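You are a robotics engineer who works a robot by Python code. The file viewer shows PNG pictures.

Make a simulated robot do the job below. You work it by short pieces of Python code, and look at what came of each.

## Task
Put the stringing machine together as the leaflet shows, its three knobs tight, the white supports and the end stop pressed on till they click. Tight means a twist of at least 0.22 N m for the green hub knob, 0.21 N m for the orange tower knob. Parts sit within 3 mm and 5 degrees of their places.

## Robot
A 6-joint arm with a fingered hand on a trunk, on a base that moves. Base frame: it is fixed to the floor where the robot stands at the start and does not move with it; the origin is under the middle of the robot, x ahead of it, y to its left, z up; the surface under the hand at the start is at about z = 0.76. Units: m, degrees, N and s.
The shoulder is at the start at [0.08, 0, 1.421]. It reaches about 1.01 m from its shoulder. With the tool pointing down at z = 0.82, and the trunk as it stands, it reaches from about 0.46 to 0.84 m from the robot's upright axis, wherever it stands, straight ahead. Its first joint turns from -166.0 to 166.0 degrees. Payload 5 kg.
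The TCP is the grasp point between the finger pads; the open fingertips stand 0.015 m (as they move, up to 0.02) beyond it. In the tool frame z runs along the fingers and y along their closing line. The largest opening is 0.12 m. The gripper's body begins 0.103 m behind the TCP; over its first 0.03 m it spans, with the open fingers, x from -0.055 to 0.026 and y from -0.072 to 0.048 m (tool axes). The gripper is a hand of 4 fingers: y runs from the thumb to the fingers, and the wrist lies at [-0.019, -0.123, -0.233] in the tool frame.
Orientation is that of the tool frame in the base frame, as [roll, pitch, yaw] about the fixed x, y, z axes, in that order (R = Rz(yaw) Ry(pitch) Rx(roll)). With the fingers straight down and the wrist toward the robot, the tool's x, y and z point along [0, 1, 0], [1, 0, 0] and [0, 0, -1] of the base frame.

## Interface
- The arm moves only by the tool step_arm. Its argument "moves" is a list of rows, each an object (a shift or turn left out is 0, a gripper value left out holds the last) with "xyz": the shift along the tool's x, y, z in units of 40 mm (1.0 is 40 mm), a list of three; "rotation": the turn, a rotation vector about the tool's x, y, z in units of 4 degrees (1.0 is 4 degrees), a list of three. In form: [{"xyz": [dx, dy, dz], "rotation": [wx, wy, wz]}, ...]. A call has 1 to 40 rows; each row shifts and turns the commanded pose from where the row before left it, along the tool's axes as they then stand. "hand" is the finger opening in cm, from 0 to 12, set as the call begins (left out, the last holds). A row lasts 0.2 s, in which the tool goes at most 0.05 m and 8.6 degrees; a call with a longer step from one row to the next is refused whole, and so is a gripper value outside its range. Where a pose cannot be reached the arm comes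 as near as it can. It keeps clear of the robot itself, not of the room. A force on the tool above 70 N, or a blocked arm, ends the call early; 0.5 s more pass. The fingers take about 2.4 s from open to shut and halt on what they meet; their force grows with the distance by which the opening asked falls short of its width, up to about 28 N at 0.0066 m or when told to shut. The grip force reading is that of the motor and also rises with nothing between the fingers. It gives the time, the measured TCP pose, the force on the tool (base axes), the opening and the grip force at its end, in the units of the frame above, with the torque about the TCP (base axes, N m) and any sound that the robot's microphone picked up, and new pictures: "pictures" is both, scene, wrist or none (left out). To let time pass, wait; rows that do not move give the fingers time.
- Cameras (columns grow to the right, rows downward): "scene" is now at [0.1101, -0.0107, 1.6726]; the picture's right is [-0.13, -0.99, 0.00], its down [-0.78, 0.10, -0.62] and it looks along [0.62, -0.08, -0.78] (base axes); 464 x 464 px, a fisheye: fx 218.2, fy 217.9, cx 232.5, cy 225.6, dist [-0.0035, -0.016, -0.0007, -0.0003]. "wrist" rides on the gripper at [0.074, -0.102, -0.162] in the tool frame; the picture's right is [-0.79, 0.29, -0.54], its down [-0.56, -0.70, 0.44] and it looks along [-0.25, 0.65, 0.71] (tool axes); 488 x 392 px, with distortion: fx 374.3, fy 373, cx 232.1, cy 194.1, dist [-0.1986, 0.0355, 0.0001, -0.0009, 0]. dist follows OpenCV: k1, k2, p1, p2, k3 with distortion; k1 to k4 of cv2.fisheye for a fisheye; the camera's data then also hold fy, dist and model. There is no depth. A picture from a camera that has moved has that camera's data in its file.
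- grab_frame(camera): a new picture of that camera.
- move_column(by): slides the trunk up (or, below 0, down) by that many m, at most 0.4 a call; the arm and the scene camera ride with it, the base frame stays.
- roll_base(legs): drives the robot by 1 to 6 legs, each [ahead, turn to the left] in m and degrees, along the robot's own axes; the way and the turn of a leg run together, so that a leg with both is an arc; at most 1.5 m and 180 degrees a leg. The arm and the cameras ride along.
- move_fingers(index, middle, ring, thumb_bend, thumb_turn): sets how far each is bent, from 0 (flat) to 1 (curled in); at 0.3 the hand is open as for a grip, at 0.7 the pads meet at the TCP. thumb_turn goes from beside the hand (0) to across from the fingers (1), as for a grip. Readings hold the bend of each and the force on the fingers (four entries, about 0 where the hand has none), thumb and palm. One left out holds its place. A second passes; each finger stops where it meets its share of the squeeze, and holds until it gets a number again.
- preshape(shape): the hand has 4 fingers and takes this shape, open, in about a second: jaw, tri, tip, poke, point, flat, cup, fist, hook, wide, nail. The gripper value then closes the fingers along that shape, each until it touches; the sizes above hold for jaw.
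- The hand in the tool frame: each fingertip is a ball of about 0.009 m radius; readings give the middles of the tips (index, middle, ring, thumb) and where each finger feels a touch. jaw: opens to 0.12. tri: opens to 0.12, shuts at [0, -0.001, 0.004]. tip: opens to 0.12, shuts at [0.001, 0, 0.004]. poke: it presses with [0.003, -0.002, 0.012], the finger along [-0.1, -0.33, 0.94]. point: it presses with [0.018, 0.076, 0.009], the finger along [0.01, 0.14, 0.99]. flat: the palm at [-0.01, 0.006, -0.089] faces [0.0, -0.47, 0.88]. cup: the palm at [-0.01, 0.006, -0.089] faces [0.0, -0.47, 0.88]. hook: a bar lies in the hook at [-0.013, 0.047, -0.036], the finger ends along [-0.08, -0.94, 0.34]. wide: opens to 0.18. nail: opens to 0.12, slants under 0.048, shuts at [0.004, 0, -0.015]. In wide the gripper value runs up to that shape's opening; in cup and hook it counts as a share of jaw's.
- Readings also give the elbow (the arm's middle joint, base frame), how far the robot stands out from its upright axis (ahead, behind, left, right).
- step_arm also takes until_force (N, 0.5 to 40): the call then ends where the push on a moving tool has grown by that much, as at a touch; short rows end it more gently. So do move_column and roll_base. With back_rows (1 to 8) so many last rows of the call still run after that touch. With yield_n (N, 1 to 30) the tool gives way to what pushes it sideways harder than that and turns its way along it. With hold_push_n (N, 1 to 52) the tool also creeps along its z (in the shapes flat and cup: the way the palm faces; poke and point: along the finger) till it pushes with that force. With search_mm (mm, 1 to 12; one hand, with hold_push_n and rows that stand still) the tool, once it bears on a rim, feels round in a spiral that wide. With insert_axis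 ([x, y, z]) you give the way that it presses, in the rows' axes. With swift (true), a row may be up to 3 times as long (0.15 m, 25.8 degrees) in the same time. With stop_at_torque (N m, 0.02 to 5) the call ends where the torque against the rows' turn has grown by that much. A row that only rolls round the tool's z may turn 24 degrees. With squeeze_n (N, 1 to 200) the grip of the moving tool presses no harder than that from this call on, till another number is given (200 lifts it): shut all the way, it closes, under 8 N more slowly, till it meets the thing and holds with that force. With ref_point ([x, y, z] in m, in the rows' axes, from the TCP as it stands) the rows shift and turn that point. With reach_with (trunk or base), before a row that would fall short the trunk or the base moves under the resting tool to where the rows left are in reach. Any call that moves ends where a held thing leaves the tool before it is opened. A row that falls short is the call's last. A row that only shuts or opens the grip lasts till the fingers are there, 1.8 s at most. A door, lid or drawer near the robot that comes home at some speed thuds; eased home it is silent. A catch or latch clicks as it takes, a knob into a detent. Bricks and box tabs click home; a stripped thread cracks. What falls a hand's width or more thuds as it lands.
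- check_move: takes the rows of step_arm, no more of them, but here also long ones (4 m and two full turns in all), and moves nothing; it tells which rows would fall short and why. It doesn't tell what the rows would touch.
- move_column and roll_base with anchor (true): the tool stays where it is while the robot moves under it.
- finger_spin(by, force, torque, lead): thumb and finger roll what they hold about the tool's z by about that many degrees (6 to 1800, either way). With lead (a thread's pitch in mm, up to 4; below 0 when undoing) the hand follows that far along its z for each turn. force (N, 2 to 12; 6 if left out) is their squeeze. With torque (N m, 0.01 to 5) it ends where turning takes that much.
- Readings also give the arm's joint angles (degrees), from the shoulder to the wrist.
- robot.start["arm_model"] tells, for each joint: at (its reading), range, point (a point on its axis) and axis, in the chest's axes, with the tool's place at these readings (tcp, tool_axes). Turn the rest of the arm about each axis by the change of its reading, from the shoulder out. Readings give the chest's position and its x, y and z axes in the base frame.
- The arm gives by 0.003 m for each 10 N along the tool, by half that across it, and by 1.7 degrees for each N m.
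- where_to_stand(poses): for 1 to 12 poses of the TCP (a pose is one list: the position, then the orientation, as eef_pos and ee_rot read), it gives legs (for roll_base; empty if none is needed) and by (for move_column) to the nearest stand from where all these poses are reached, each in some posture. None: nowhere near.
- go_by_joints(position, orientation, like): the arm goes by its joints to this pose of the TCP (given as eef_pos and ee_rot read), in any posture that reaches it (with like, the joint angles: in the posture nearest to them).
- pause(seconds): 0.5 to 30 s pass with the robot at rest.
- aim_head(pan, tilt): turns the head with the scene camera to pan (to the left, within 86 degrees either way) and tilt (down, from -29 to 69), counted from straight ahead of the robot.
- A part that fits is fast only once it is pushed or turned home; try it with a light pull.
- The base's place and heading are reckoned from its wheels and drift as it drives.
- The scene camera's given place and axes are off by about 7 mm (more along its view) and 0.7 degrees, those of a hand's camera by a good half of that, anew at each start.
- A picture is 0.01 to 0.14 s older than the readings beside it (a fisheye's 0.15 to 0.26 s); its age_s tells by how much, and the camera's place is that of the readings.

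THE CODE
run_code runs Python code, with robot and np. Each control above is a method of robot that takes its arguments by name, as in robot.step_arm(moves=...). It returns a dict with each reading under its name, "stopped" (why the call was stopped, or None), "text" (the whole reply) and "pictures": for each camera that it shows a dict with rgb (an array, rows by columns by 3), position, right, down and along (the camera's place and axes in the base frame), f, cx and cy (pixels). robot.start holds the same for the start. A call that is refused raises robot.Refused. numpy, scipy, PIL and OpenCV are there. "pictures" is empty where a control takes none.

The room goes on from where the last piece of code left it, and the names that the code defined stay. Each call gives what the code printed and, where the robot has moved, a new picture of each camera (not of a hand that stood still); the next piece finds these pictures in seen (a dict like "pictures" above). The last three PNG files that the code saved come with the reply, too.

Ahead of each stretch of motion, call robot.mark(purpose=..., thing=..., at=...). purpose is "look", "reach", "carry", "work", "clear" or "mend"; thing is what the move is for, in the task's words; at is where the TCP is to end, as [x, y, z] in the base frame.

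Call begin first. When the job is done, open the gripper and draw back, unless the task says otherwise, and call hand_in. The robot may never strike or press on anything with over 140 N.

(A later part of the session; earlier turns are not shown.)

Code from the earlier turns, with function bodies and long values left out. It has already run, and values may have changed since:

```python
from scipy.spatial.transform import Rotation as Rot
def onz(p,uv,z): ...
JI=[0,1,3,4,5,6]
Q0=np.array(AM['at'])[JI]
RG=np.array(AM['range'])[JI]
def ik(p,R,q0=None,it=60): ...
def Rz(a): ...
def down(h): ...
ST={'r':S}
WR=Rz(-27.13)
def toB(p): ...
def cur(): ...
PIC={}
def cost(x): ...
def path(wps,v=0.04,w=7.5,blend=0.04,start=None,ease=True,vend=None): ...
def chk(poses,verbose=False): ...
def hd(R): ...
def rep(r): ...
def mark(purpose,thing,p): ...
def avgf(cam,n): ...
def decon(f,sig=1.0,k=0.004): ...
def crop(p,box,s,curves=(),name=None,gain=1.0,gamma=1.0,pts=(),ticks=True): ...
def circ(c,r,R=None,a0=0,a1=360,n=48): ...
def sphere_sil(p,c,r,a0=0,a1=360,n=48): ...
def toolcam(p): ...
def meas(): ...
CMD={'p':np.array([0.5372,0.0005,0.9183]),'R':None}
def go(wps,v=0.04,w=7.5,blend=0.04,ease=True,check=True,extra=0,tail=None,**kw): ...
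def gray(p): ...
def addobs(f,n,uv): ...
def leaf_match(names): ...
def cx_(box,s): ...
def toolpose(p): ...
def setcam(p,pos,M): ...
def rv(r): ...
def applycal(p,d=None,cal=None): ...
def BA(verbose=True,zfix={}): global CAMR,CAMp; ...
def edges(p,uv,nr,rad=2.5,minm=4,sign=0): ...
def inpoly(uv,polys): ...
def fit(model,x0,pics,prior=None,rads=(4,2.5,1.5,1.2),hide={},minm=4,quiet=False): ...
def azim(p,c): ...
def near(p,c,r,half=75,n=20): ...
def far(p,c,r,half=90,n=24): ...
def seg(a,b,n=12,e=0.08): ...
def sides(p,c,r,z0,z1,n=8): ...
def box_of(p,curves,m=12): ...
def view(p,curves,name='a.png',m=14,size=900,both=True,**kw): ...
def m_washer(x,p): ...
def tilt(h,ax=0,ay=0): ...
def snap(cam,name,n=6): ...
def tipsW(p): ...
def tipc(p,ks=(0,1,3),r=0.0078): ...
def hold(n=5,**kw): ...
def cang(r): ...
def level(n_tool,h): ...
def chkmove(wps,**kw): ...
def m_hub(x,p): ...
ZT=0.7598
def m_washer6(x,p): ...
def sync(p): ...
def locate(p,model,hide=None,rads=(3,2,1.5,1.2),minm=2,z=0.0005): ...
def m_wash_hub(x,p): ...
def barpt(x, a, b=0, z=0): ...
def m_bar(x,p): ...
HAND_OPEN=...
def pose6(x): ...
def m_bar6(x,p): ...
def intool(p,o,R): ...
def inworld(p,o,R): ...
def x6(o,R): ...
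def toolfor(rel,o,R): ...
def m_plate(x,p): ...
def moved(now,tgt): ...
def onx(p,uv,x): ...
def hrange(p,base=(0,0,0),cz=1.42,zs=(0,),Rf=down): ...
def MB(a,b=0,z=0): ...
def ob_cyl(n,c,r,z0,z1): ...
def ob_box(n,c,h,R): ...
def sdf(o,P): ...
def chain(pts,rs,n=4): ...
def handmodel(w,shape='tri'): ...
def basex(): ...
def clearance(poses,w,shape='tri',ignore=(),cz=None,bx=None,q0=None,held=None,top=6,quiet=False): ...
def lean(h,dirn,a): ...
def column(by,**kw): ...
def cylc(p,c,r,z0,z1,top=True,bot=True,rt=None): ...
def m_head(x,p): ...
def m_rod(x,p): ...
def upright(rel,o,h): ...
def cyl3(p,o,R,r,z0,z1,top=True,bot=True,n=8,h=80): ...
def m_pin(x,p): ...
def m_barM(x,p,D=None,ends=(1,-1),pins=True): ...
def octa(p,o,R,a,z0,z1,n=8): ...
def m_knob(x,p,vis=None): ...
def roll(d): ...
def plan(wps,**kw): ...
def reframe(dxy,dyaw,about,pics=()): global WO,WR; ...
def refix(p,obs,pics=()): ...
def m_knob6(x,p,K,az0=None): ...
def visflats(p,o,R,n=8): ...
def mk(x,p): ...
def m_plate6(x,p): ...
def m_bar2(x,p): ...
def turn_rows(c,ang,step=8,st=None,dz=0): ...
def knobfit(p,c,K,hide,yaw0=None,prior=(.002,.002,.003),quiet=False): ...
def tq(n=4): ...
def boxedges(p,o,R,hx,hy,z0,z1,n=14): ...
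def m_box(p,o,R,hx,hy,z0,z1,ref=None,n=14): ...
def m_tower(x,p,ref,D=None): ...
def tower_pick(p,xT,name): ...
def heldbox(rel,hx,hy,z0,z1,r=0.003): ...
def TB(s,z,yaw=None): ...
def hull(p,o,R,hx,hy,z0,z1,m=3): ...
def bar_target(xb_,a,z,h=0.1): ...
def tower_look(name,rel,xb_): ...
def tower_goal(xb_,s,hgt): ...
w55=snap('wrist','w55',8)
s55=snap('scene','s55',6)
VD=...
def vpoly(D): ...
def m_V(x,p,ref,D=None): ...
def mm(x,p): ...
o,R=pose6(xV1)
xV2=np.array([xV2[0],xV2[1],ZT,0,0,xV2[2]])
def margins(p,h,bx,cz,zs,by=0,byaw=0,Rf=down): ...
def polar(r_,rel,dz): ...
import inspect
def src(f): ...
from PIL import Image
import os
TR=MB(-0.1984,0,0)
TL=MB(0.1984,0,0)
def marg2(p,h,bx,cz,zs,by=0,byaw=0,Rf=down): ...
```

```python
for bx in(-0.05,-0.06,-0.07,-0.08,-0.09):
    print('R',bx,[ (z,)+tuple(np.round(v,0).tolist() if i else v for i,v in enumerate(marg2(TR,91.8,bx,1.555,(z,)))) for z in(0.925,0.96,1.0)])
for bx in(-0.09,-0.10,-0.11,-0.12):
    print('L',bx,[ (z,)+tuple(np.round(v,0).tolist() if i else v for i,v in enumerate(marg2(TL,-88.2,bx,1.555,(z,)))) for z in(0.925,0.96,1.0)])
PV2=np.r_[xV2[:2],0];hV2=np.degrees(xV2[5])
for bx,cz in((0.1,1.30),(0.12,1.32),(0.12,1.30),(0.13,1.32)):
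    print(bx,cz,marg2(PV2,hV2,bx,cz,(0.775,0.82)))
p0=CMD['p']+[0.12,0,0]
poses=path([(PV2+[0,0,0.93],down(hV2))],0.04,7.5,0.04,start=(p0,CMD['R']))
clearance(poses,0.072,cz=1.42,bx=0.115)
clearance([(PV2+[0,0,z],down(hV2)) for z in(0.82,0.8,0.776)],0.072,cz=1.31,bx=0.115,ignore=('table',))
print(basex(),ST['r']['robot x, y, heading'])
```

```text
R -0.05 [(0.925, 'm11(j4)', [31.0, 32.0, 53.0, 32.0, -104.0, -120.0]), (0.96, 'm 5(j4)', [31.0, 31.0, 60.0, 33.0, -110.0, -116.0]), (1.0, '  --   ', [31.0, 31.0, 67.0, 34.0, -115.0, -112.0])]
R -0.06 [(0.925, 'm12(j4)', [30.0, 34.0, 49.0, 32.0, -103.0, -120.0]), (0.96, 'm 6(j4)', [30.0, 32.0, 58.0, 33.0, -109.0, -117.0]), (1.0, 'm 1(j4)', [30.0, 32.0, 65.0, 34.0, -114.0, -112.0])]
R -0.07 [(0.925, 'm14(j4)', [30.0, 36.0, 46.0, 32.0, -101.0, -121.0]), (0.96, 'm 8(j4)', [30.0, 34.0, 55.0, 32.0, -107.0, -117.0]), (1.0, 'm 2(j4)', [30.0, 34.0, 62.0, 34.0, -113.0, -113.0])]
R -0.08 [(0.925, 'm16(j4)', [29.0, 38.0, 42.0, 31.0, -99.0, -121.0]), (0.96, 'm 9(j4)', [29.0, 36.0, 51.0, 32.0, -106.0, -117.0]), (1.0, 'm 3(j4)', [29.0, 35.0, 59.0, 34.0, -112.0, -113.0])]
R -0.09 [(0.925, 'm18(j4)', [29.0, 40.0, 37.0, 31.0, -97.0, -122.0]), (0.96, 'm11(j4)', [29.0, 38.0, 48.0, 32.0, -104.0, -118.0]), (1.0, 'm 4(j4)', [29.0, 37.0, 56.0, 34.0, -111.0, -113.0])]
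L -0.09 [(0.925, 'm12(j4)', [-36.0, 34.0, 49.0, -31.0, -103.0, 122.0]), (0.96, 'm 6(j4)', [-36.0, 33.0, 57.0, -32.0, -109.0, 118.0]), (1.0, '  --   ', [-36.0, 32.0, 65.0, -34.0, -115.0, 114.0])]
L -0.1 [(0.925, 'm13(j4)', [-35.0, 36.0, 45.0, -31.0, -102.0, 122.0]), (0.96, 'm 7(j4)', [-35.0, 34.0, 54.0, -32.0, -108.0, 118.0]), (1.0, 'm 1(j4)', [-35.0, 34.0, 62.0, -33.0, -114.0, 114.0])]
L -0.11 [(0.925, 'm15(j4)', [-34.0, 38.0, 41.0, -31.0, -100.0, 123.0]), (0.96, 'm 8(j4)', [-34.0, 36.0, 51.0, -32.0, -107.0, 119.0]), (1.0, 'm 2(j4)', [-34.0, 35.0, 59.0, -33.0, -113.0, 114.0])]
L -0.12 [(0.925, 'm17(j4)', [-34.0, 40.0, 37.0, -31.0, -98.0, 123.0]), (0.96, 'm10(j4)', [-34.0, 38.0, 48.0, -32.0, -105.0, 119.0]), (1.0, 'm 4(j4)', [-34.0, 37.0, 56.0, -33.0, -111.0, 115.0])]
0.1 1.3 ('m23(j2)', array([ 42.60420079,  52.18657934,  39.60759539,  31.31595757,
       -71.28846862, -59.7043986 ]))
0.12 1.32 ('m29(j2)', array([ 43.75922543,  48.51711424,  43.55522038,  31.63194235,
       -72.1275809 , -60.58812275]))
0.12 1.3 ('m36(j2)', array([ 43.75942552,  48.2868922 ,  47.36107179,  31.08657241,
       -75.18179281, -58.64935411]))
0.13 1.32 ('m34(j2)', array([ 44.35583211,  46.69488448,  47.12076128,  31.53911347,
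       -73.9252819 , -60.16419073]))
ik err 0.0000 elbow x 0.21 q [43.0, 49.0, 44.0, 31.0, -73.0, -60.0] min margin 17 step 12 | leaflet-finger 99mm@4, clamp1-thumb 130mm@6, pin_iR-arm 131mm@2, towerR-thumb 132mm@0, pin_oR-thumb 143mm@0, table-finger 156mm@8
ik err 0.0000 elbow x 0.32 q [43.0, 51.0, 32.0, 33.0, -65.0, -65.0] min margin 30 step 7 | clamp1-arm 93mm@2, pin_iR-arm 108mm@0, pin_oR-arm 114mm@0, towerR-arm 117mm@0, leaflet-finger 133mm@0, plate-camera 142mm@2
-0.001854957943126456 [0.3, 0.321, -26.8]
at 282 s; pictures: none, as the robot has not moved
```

```python
mark('reach','black V-arm (right)',PV2+[0,0,0.776])
roll(0.12)
go([(PV2+[0,0,0.925],down(hV2))],hand=7.4)
column(-0.105)
w56=snap('wrist','w56');s56=snap('scene','s56')
print(cur(),ST['r']['chest position'])
ref=pose6(xV2)
view(w56,m_V(xV2,w56,ref),'a.png',gamma=0.7)
Image.fromarray(np.clip(w56['rgb'],0,255).astype(np.uint8)).resize((1220,980),Image.LANCZOS).save('b.png')
```

```text
t=284.0 p [0.6817, -0.2196, 0.997] h 3.1 tilt [-0.3, 0.4] F [-0.3, -0.4, 0.4] M [0.01, 0.03, -0.02] w 0.0581 ff [0.0, 0.0, 0.0, 0.0, 0.0, 0.0] cz 1.4209  
base [0.1217 0.0018 1.4209] [0.4073, 0.2659, -27.0]
t=286.2 p [0.8012, -0.4201, 0.9254] h 12.5 tilt [0.1, 0.0] F [0.0, 0.1, -0.4] M [-0.02, -0.02, -0.01] w 0.0714 ff [0.0, 0.1, 0.0, 0.0, 0.1, 0.0] cz 1.4206  {"joints allow a turn about the tool's z of": [120.0, -10.0]}
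   read-cmd mm [0.2, -0.7, 0.4] deg [0.1, 0.02, 0.17]
t=288.0 p [0.8003, -0.4202, 0.8211] h 12.5 tilt [-0.0, 0.0] F [0.4, 0.6, 0.0] M [0.0, -0.01, -0.02] w 0.0714 ff [0.1, 0.0, 0.0, 0.0, 0.0, 0.1] cz 1.3142  
   read-cmd mm [-0.8, -0.6, 1.0]
(array([ 0.80027506, -0.42024287,  0.8211    ]), array([[-2.15882892e-01,  9.76419263e-01, -1.19576872e-16],
       [ 9.76419263e-01,  2.15882892e-01, -2.64380293e-17],
       [ 0.00000000e+00, -1.22464680e-16, -1.00000000e+00]])) [0.4097, 0.2652, 1.3142]
at 288 s; pictures: scene, wrist, a.png, b.png
```

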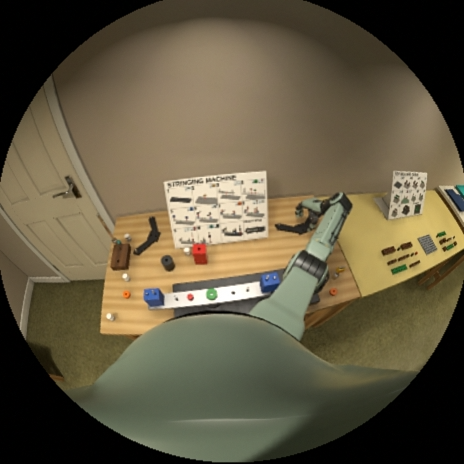

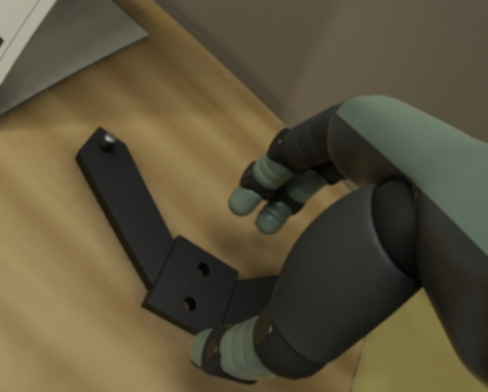

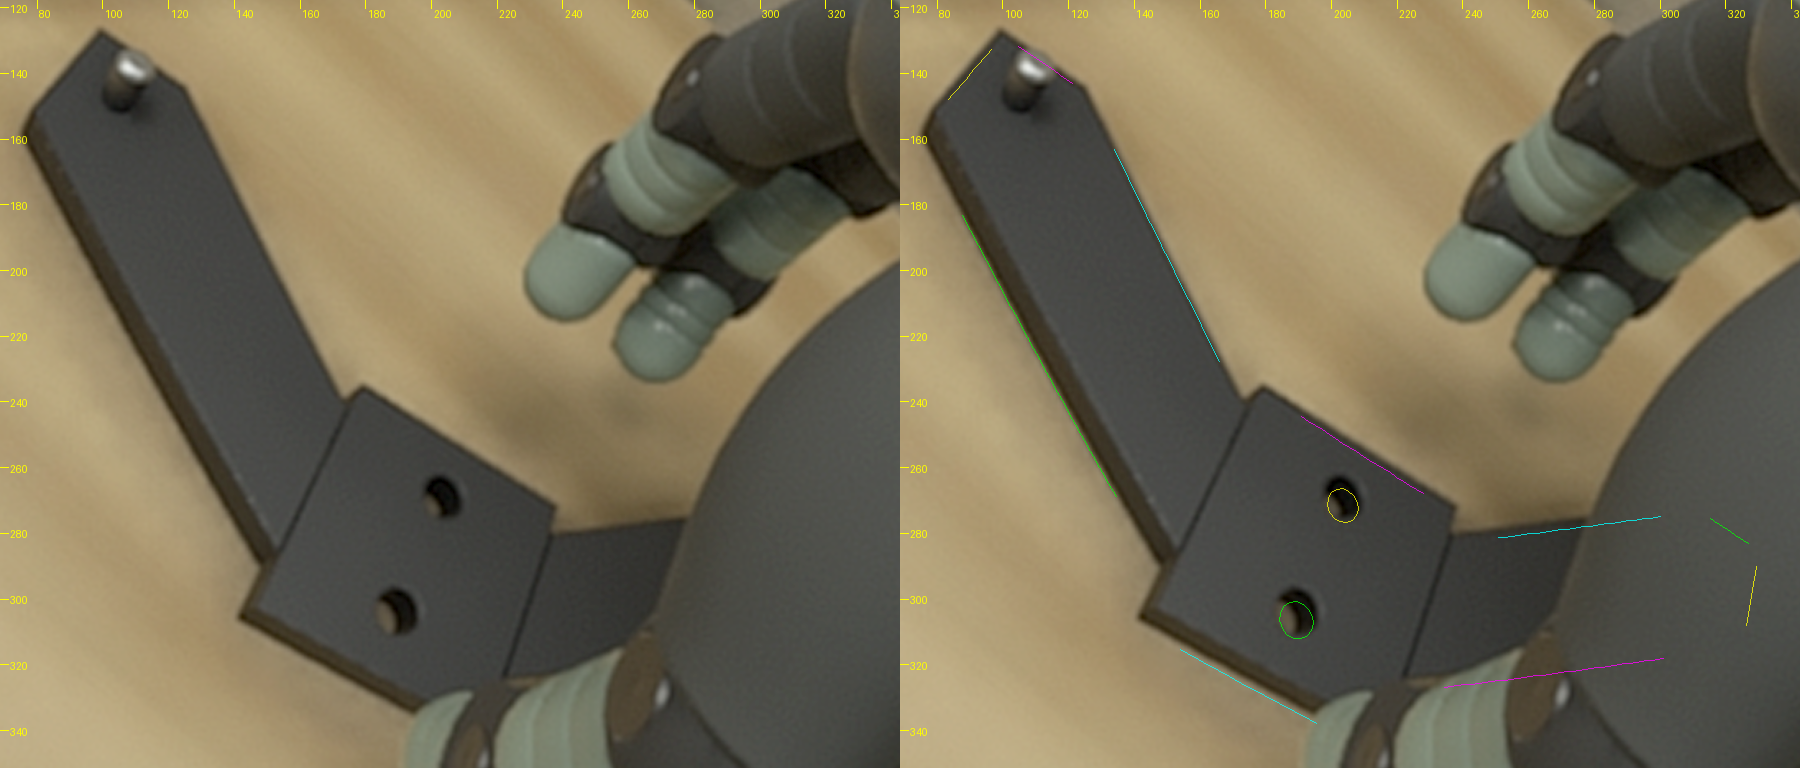

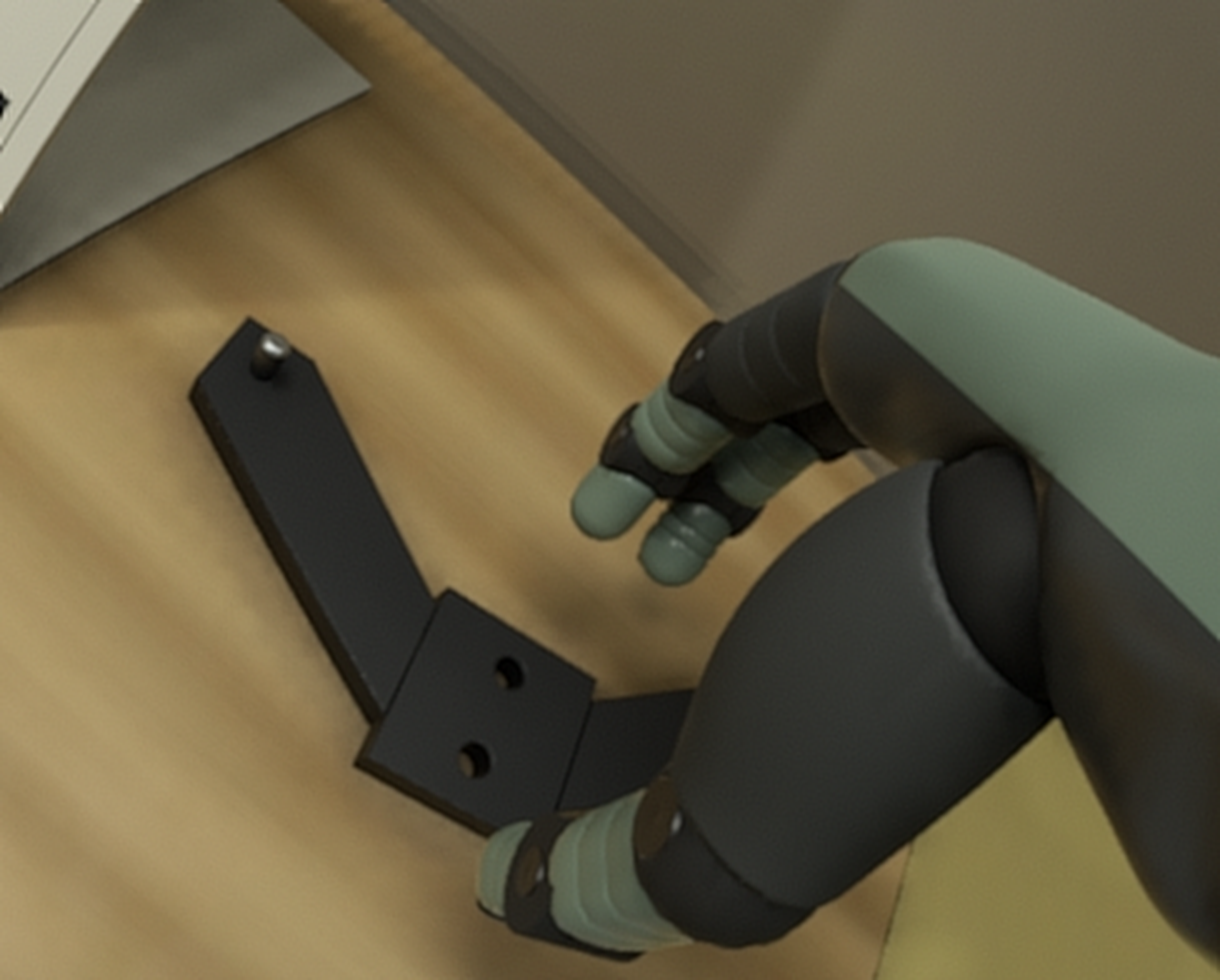

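```python
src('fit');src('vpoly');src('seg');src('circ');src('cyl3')
print(HAND_OPEN)
crop(w56,(130,220,250,345),8,name='a.png',gamma=0.5)
crop(w56,(70,115,150,195),10,name='b.png',gamma=0.5)
```

```text
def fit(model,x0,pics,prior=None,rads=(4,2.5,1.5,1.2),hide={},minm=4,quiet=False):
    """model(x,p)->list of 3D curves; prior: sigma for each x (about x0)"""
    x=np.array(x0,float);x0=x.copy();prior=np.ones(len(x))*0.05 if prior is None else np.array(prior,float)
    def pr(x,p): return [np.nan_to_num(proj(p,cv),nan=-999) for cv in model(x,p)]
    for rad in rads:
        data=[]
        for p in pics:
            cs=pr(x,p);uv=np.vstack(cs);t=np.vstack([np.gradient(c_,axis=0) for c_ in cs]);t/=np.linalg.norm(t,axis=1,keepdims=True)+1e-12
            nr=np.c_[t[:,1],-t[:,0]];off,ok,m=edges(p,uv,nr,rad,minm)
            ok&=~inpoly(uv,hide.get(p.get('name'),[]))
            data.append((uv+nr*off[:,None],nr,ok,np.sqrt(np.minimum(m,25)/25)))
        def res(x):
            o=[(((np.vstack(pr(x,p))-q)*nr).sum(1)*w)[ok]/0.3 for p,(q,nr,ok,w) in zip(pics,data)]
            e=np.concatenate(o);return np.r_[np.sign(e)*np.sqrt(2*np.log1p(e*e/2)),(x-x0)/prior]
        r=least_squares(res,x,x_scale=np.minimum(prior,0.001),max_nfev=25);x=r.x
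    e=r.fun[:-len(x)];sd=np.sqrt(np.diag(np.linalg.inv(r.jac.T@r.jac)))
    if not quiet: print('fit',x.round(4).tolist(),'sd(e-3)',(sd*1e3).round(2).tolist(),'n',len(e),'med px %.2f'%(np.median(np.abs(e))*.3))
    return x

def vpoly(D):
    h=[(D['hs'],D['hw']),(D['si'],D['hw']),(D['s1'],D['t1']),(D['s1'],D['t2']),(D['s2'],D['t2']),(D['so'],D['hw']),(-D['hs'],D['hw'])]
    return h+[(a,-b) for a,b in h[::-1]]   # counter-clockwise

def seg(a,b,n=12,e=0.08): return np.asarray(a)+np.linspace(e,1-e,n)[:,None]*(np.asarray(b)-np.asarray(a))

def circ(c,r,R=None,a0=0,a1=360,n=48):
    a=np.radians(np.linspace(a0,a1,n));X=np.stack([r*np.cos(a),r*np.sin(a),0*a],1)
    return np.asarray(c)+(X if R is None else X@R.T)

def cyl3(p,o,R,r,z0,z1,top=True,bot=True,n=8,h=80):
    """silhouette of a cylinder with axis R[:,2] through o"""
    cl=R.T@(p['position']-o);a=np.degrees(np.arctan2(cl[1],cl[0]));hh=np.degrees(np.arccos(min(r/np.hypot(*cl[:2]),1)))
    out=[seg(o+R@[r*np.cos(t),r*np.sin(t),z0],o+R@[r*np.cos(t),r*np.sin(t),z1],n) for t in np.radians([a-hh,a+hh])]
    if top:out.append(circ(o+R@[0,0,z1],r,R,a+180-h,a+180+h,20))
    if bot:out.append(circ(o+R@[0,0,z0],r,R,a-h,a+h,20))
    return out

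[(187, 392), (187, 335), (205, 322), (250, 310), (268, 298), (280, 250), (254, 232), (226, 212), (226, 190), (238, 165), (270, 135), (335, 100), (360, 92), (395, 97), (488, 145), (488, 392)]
at 288 s; pictures: a.png, b.png
```

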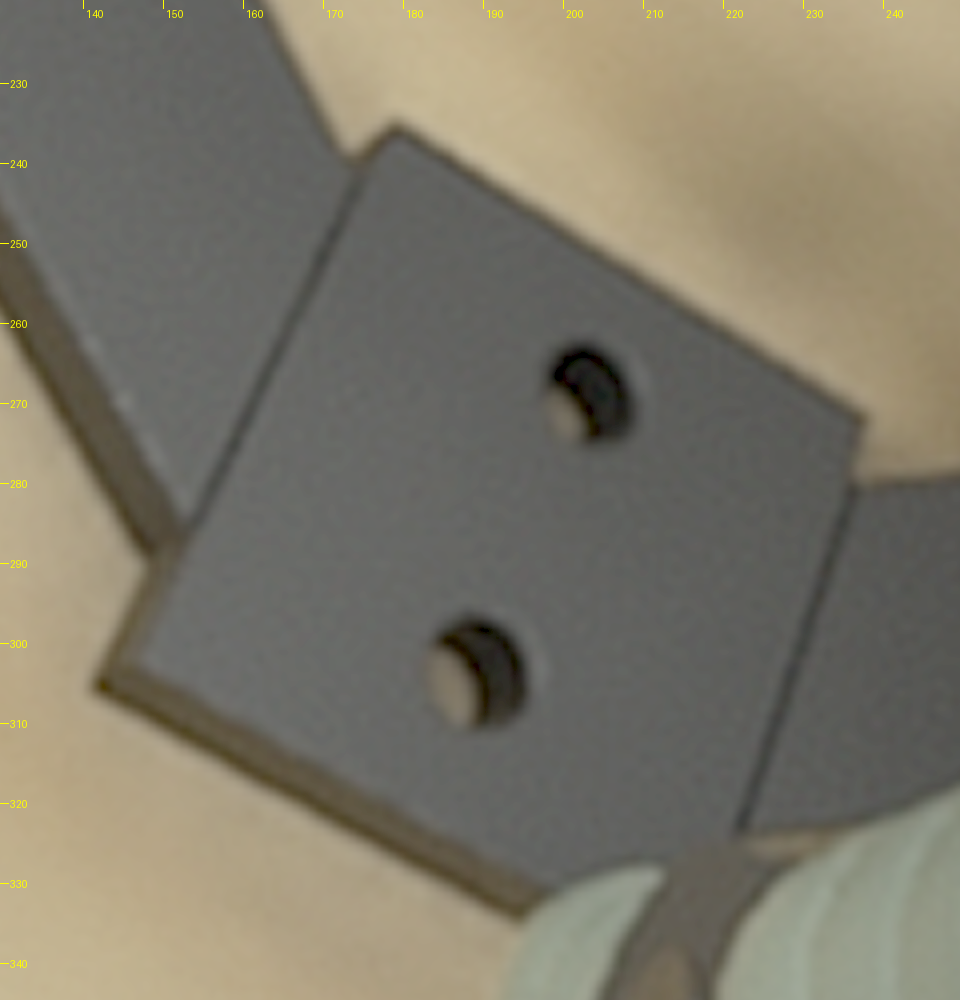

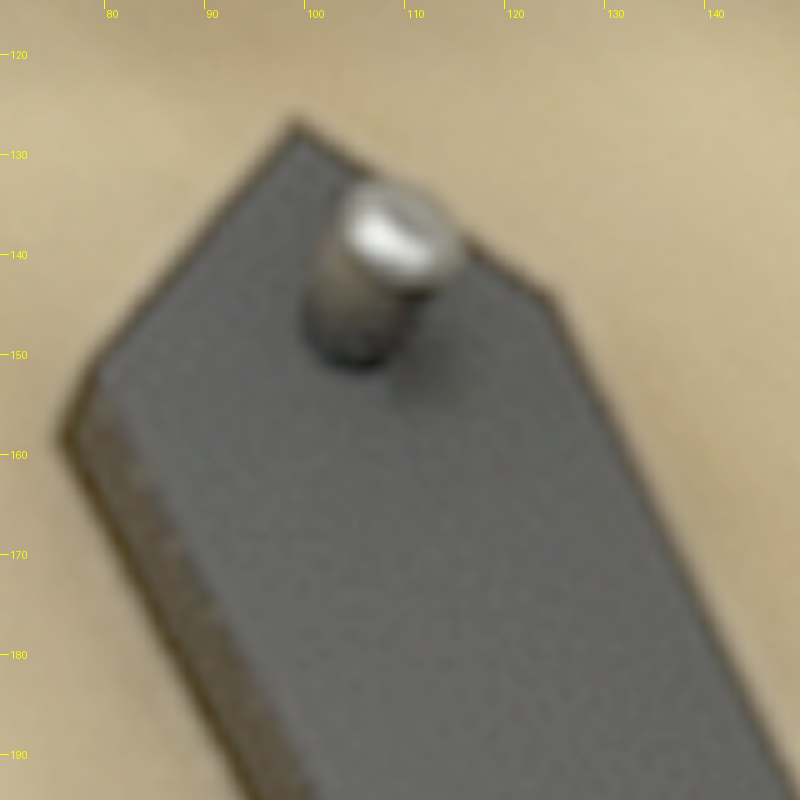

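```python
H74=[(187, 392), (187, 335), (205, 322), (250, 310), (268, 298), (280, 250), (254, 234), (226, 216), (226, 190), (238, 165), (270, 130), (335, 100), (360, 92), (395, 97), (488, 145), (488, 392)]
keysV=['hs','hw','T','si','s1','t1','t2','s2','so','rh']
ref=pose6(xV2)
def mVd(x,p):
    D=dict(VD);D.update(dict(zip(keysV,x[3:])))
    xx=np.r_[x[0],x[1],ZT,0,0,x[2]];out=m_V(xx,p,ref,D);o,R=pose6(xx)
    out.append(seg(o+R@[-D['hs'],D['hw'],D['T']],o+R@[-D['hs'],-D['hw'],D['T']],20,0.1))
    out.append(seg(o+R@[D['so'],D['hw'],D['T']],o+R@[D['s2'],D['t2'],D['T']],30,0.1))
    out+=[seg(o+R@[D['so'],sg*D['hw'],D['T']],o+R@[D['si'],sg*D['hw'],D['T']],10,0.1) for sg in()]
    return out
xa=fit(lambda x,p:m_V(np.r_[x[0],x[1],ZT,0,0,x[2]],p,ref),xV2[[0,1,5]],[w56],prior=[.005,.005,.05],hide={'w56':H74},rads=(5,4,2.5,1.5))
xd=fit(mVd,np.r_[xa,[VD[k] for k in keysV]],[w56],prior=[.003,.003,.02]+[.002]*10,hide={'w56':H74},rads=(2.5,2,1.5,1.2),minm=2)
print(dict(zip(keysV,(xd[3:]*1e3).round(2))),np.degrees(xd[2]))
crop(w56,(70,115,290,345),4.5,mVd(xd,w56),name='a.png',gamma=0.6)
o,R=pose6(np.r_[xd[0],xd[1],ZT,0,0,xd[2]])
for uv,z in(((105.2,146.5),xd[5]),((110.3,138.2),0.024),((110.3,138.2),0.026),((203.3,269),xd[5]),((189.3,303.7),xd[5])):
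    print(uv,(R.T@(onz(w56,uv,ZT+z)-o)*1e3).round(1))
```

```text
Traceback (most recent call last):
  File "code103", line 12, in <module>
    xa=fit(lambda x,p:m_V(np.r_[x[0],x[1],ZT,0,0,x[2]],p,ref),xV2[[0,1,5]],[w56],prior=[.005,.005,.05],hide={'w56':H74},rads=(5,4,2.5,1.5))
  File "code21", line 30, in fit
    ok&=~inpoly(uv,hide.get(p.get('name'),[]))
         ~~~~~~^^^^^^^^^^^^^^^^^^^^^^^^^^^^^^^
  File "code21", line 19, in inpoly
    for pl in polys: o|=np.array([cv2.pointPolygonTest(np.array(pl,np.float32),(float(u),float(v)),False)>=0 for u,v in uv])
                                  ~~~~~~~~~~~~~~~~~~~~^^^^^^^^^^^^^^^^^^^^^^^^^^^^^^^^^^^^^^^^^^^^^^^^^^^
cv2.error: OpenCV(4.12.0) /io/opencv/modules/imgproc/src/geometry.cpp:105: error: (-215:Assertion failed) total >= 0 && (depth == CV_32S || depth == CV_32F) in function 'pointPolygonTest'
at 288 s; pictures: none, as the robot has not moved
```

```python
xa=fit(lambda x,p:m_V(np.r_[x[0],x[1],ZT,0,0,x[2]],p,ref),xV2[[0,1,5]],[w56],prior=[.005,.005,.05],hide={'w56':[H74]},rads=(5,4,2.5,1.5))
xd=fit(mVd,np.r_[xa,[VD[k] for k in keysV]],[w56],prior=[.003,.003,.02]+[.002]*10,hide={'w56':[H74]},rads=(2.5,2,1.5,1.2),minm=2)
print(dict(zip(keysV,(xd[3:]*1e3).round(2))),np.degrees(xd[2]))
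crop(w56,(70,115,290,345),4.5,mVd(xd,w56),name='a.png',gamma=0.6)
o,R=pose6(np.r_[xd[0],xd[1],ZT,0,0,xd[2]])
for uv,z in(((105.2,146.5),xd[5]),((110.3,138.2),0.024),((110.3,138.2),0.026),((203.3,269),xd[5]),((189.3,303.7),xd[5])):
    print(uv,(R.T@(onz(w56,uv,ZT+z)-o)*1e3).round(1))
```

```text
fit [0.8025, -0.4175, 0.2179] sd(e-3) [0.05, 0.07, 0.93] n 160 med px 0.36
fit [0.8024, -0.4182, 0.2221, 0.0268, 0.0251, 0.0107, 0.0189, 0.0661, 0.0906, 0.1127, 0.0387, -0.0161, 0.0045] sd(e-3) [0.07, 0.09, 1.18, 0.05, 1.45, 0.13, 1.05, 0.18, 0.29, 0.11, 0.17, 0.91, 0.06] n 210 med px 0.06
{'hs': np.float64(26.83), 'hw': np.float64(25.12), 'T': np.float64(10.72), 'si': np.float64(18.91), 's1': np.float64(66.07), 't1': np.float64(90.55), 't2': np.float64(112.72), 's2': np.float64(38.66), 'so': np.float64(-16.08), 'rh': np.float64(4.55)} 12.7230979308692
(105.2, 146.5) [ 53.8 100.3  10.7]
(110.3, 138.2) [51.9 99.6 24. ]
(110.3, 138.2) [50.3 99.4 26. ]
(203.3, 269) [13.5 -0.1 10.7]
(189.3, 303.7) [-13.7   0.1  10.7]
at 288 s; pictures: a.png
```

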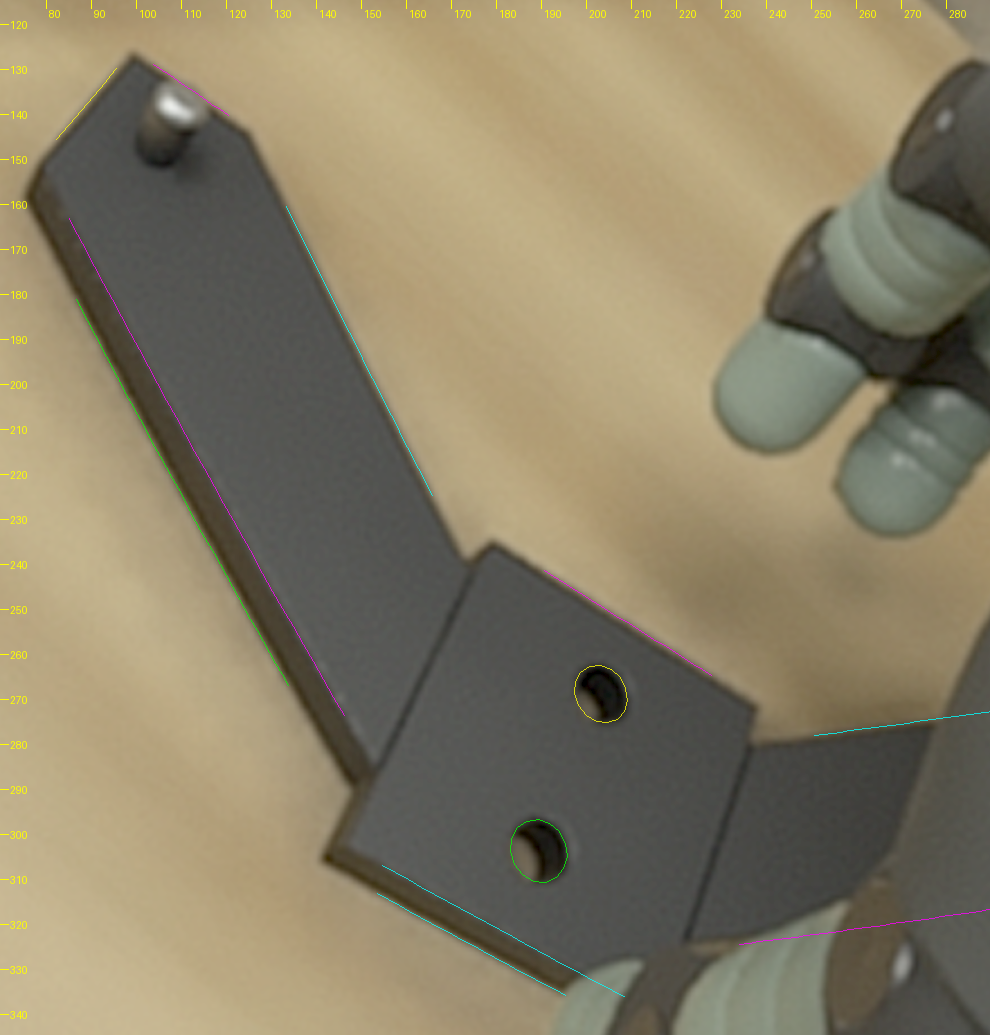

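```python
VD.update(dict(zip(keysV,xd[3:])));VD['ps']=0.0535
xV2=np.r_[xd[0],xd[1],ZT,0,0,xd[2]];PV2=np.r_[xV2[:2],0];hV2=np.degrees(xV2[5])
print({k:v for k,v in ST['r'].items() if 'tip' in k or 'touch' in k})
sync(w56)
print(CMD['p'])
Rg=tilt(hV2,0.7,0)
go([(PV2+[0,0,0.80],Rg),(PV2+[0,0,0.781],Rg)],v=0.015,blend=0.01,hand=6.8)
r=go([(PV2+[0,0,0.771],Rg)],v=0.0015,ease=False,until_force=3)
print({k:v for k,v in ST['r'].items() if 'tip' in k or 'touch' in k})
w57=snap('wrist','w57')
view(w57,m_V(xV2,w57,ref),'a.png',gamma=0.7)
```

```text
{'fingertips': [[0.0111, 0.0453, 0.0048], [-0.0108, 0.0455, 0.0043], [-0.0325, -0.0079, -0.066], [0.0008, -0.0468, 0.0032]], 'touch': [[0.0114, 0.0167, 0.0046], [-0.0122, 0.019, 0.0048], None, [-0.0016, -0.0221, 0.0024]]}
[ 0.80033938 -0.41990001  0.82089059]
t=289.4 p [0.8036, -0.4186, 0.7807] h 12.4 tilt [-0.3, 0.6] F [-0.6, 0.1, 0.1] M [0.0, 0.01, -0.01] w 0.0674 ff [0.0, 0.0, 0.0, 0.1, 0.0, 0.1] cz 1.3141  {"joints allow a turn about the tool's z of": [110.0, 0.0]}
   read-cmd mm [1.2, -0.5, -0.3] deg [-0.2, -0.04, -0.36]
t=291.3 p [0.8032, -0.4178, 0.7757] h 12.9 tilt [-0.3, 0.4] F [0.7, 0.5, 1.7] M [-0.01, -0.05, 0.04] w 0.0673 ff [0.0, 1.3, 0.0, 0.1, 0.1, 0.0] cz 1.3141 STOP:stopped in row 7: the force on the tool changed by as much as was asked; the commanded pose now lies on the row's line, as far along as the tool got {'touch': [None, [-0.0168, 0.0419, 0.0155], None, None], "joints allow a turn about the tool's z of": [110.0, 0.0], 'stopped in row 7': "the force on the tool changed by as much as was asked; the commanded pose now lies on the row's line, as far along as the tool got"}
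{'fingertips': [[0.011, 0.0433, 0.0038], [-0.0108, 0.0435, 0.0051], [-0.0325, -0.0079, -0.066], [-0.0001, -0.0433, 0.003]], 'touch': [None, [-0.0168, 0.0419, 0.0155], None, None]}
at 291 s; pictures: scene, wrist, a.png
```

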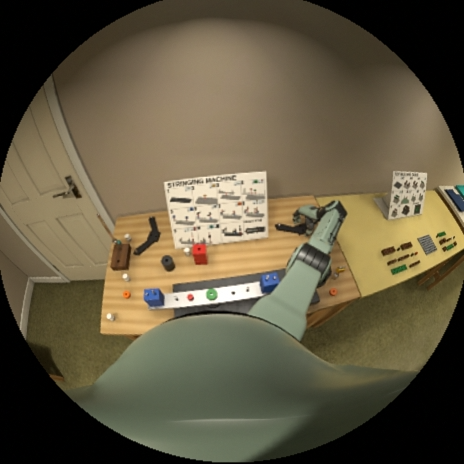

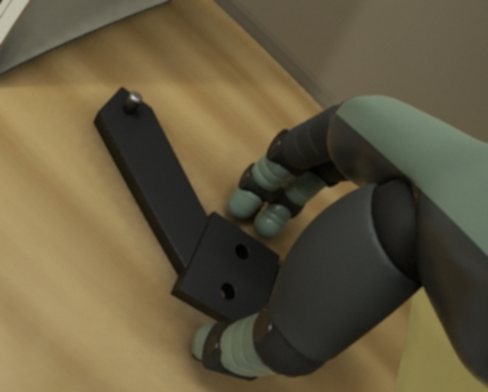

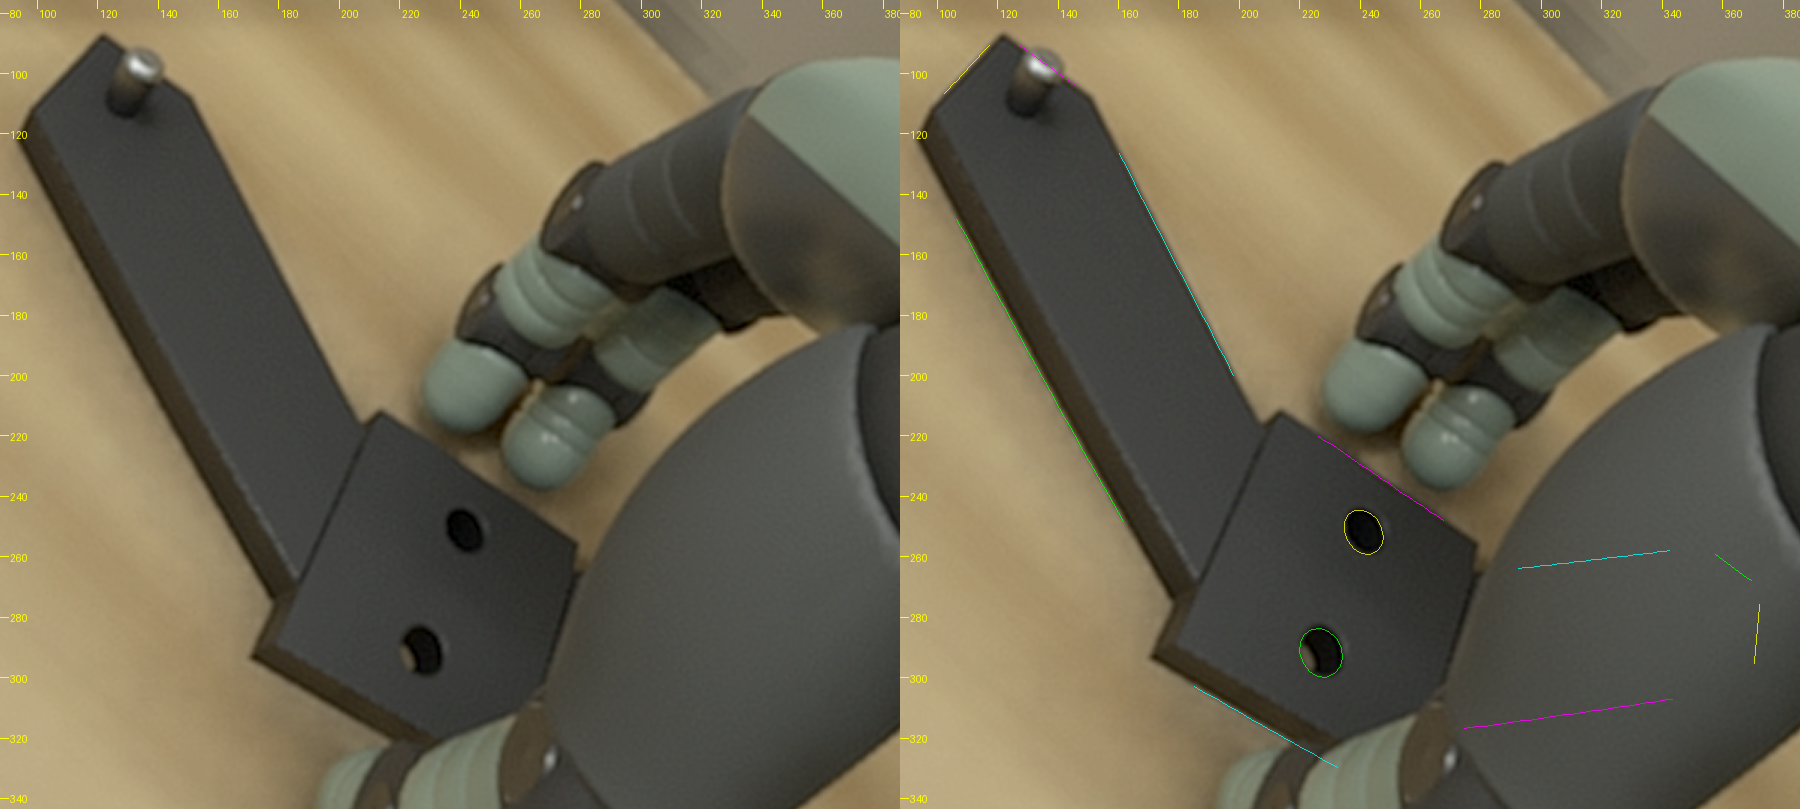

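```python
sync(w57)
p,R=cur()
r=go([(np.r_[PV2[:2],p[2]-0.0014],tilt(hV2,0.0,0.0))],v=0.002,ease=False,extra=1)
print({k:v for k,v in ST['r'].items() if 'tip' in k or 'touch' in k})
r=hold(6,hand=0,squeeze_n=18)
print({k:v for k,v in ST['r'].items() if 'tip' in k or 'touch' in k})
w58=snap('wrist','w58')
view(w58,m_V(xV2,w58,ref),'a.png',gamma=0.7)
```

```text
t=292.0 p [0.8015, -0.4171, 0.7745] h 12.8 tilt [0.2, 0.2] F [0.1, -0.7, 2.6] M [0.01, -0.11, 0.0] w 0.0678 ff [0.1, 2.2, 0.0, 0.0, 0.1, 0.0] cz 1.3141  {'touch': [None, [-0.0167, 0.0432, 0.0148], None, None], "joints allow a turn about the tool's z of": [110.0, 0.0]}
   read-cmd mm [-0.9, 1.0, 0.2] deg [0.15, 0.24, 0.04]
{'fingertips': [[0.011, 0.0433, 0.0038], [-0.0105, 0.044, 0.004], [-0.0325, -0.0079, -0.066], [-0.0001, -0.0433, 0.003]], 'touch': [None, [-0.0167, 0.0432, 0.0148], None, None]}
t=293.9 p [0.8014, -0.4174, 0.7742] h 12.8 tilt [0.3, 0.2] F [-1.2, -0.1, 3.0] M [0.03, 0.0, 0.0] w 0.0494 ff [10.0, 8.6, 0.0, 0.0, 17.9, 0.1] cz 1.3141  {'mean force': [0.22, -0.29, 2.78], 'touch': [[0.0127, 0.0293, 0.0074], [-0.0116, 0.0265, 0.0044], None, [0.0012, -0.028, 0.0044]], "joints allow a turn about the tool's z of": [110.0, 0.0]}
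{'fingertips': [[0.0114, 0.034, 0.0039], [-0.0105, 0.0341, 0.0042], [-0.0329, -0.0071, -0.0748], [0.0004, -0.0346, 0.003]], 'touch': [[0.0127, 0.0293, 0.0074], [-0.0116, 0.0265, 0.0044], None, [0.0012, -0.028, 0.0044]]}
at 294 s; pictures: scene, wrist, a.png
```

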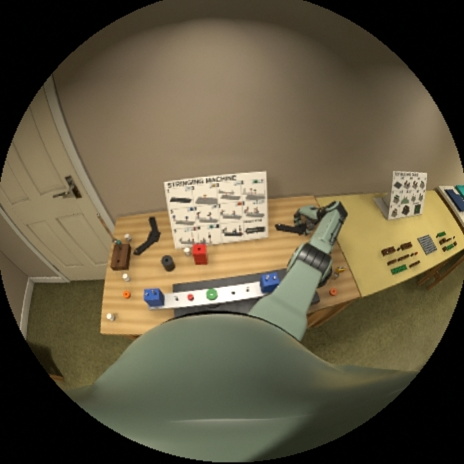

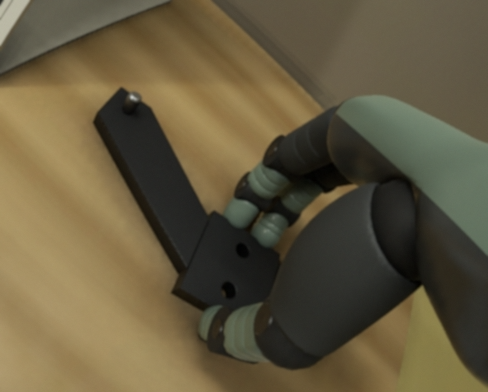

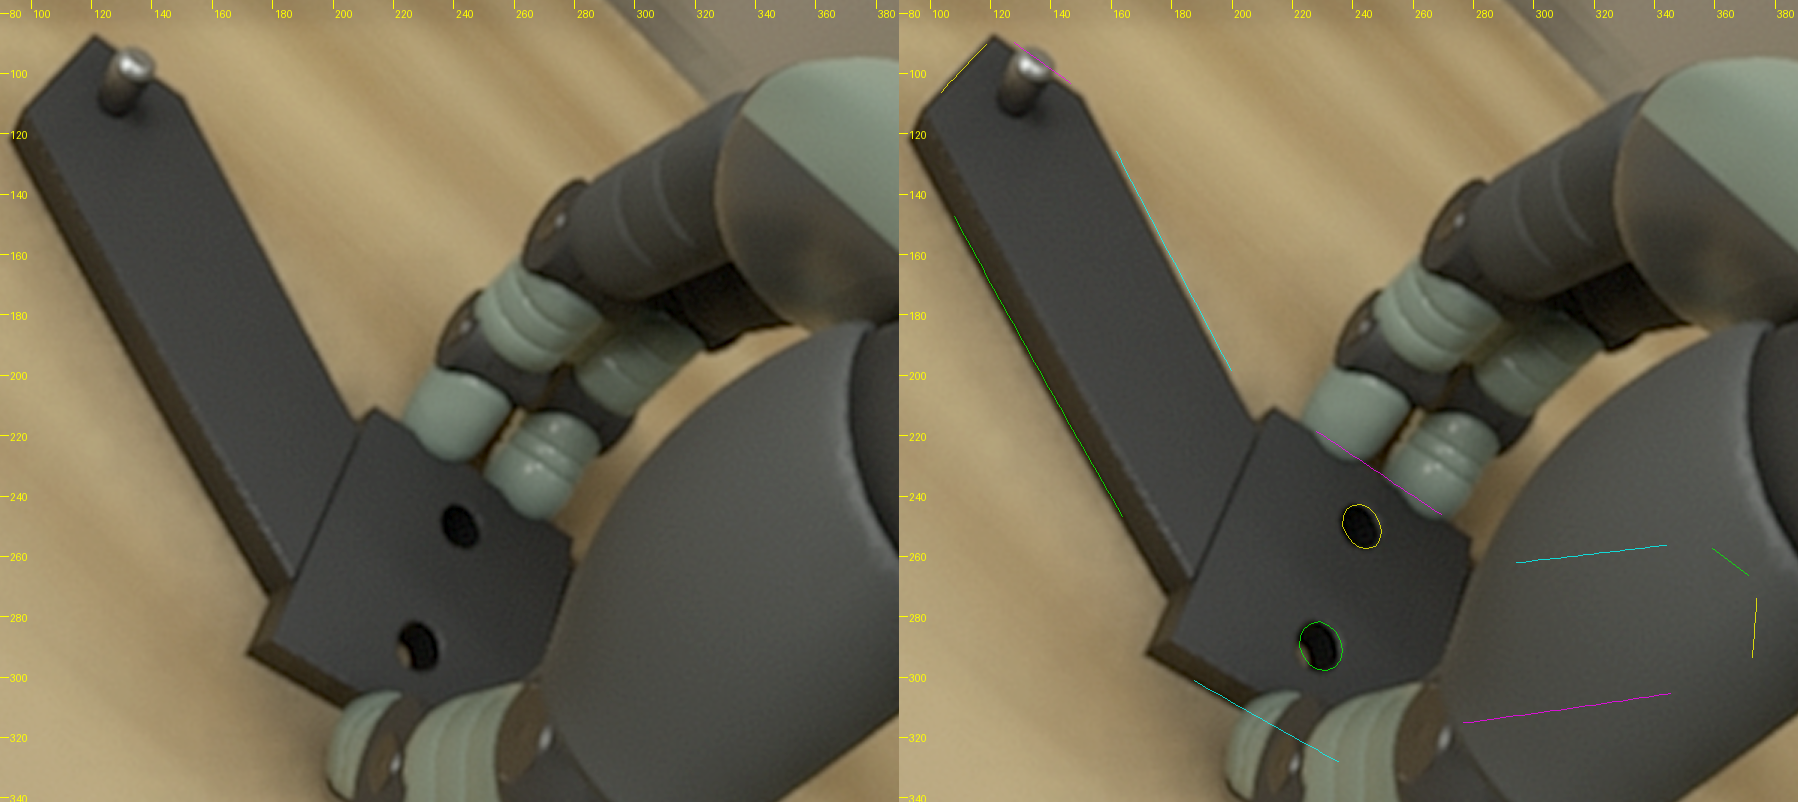

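```python
HV=[(196,392),(196,320),(208,303),(240,298),(266,296),(278,256),(250,243),(220,222),(222,200),(236,165),(270,130),(335,100),(360,92),(395,97),(488,145),(488,392)]
def m_Vf(x,p,ref):
    D=VD;out=m_V(x,p,ref);o,R=pose6(x)
    return out
def fitV(p,x0,prior=(.003,.003,.003,.05,.05,.05),hide=None,quiet=False):
    ref=pose6(x0)
    return fit(lambda x,q:m_Vf(x,q,ref),x0,[p],prior=prior,hide={p['name']:hide or [HV]},rads=(3,2,1.5,1.2),minm=2,quiet=quiet)
xg=fitV(w58,xV2,prior=(.003,.003,.0003,.002,.002,.05));relV0=intool(w58,*pose6(xg));print(relV0[0].round(4),np.degrees(Rot.from_matrix(relV0[1]).as_euler('xyz')).round(1))
mark('carry','black V-arm (right)',TR+[0,0,0.926])
r=column(0.025)
print({k:v for k,v in ST['r'].items() if 'tip' in k or 'touch' in k})
w59=snap('wrist','w59')
x0=x6(*inworld(w59,*relV0));xg=fitV(w59,x0);relV=intool(w59,*pose6(xg));print(relV[0].round(4),np.degrees(Rot.from_matrix(relV[1]).as_euler('xyz')).round(1))
view(w59,m_V(x0,w59,pose6(x0)),'a.png',gamma=0.7)
```

```text
fit [0.8017, -0.4177, 0.7597, -0.0021, -0.0002, 0.2236] sd(e-3) [0.12, 0.06, 0.16, 1.62, 1.86, 1.39] n 123 med px 0.07
[0.0001 0.0001 0.0148] [1.796e+02 1.000e-01 8.990e+01]
t=294.9 p [0.8021, -0.4186, 0.7974] h 12.8 tilt [0.1, 0.3] F [-0.2, -0.8, -3.8] M [-0.01, 0.06, -0.04] w 0.0495 ff [8.1, 8.4, 0.0, 0.0, 16.3, 0.0] cz 1.3383  {'touch': [[0.0118, 0.027, 0.0045], [-0.0105, 0.0267, 0.004], None, [-0.0004, -0.0268, 0.0036]]}
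   read-cmd mm [0.0, -0.7, -2.0]
{'fingertips': [[0.011, 0.0341, 0.0051], [-0.0105, 0.0341, 0.0042], [-0.0325, -0.0056, -0.0769], [0.0004, -0.0346, 0.003]], 'touch': [[0.0118, 0.027, 0.0045], [-0.0105, 0.0267, 0.004], None, [-0.0004, -0.0268, 0.0036]]}
fit [0.8016, -0.418, 0.7837, -0.012, 0.0122, 0.2185] sd(e-3) [0.46, 0.15, 0.59, 4.82, 7.97, 4.67] n 125 med px 0.09
[ 0.0005 -0.0004  0.0141] [179.3  -0.6  90.3]
at 295 s; pictures: scene, wrist, a.png
```

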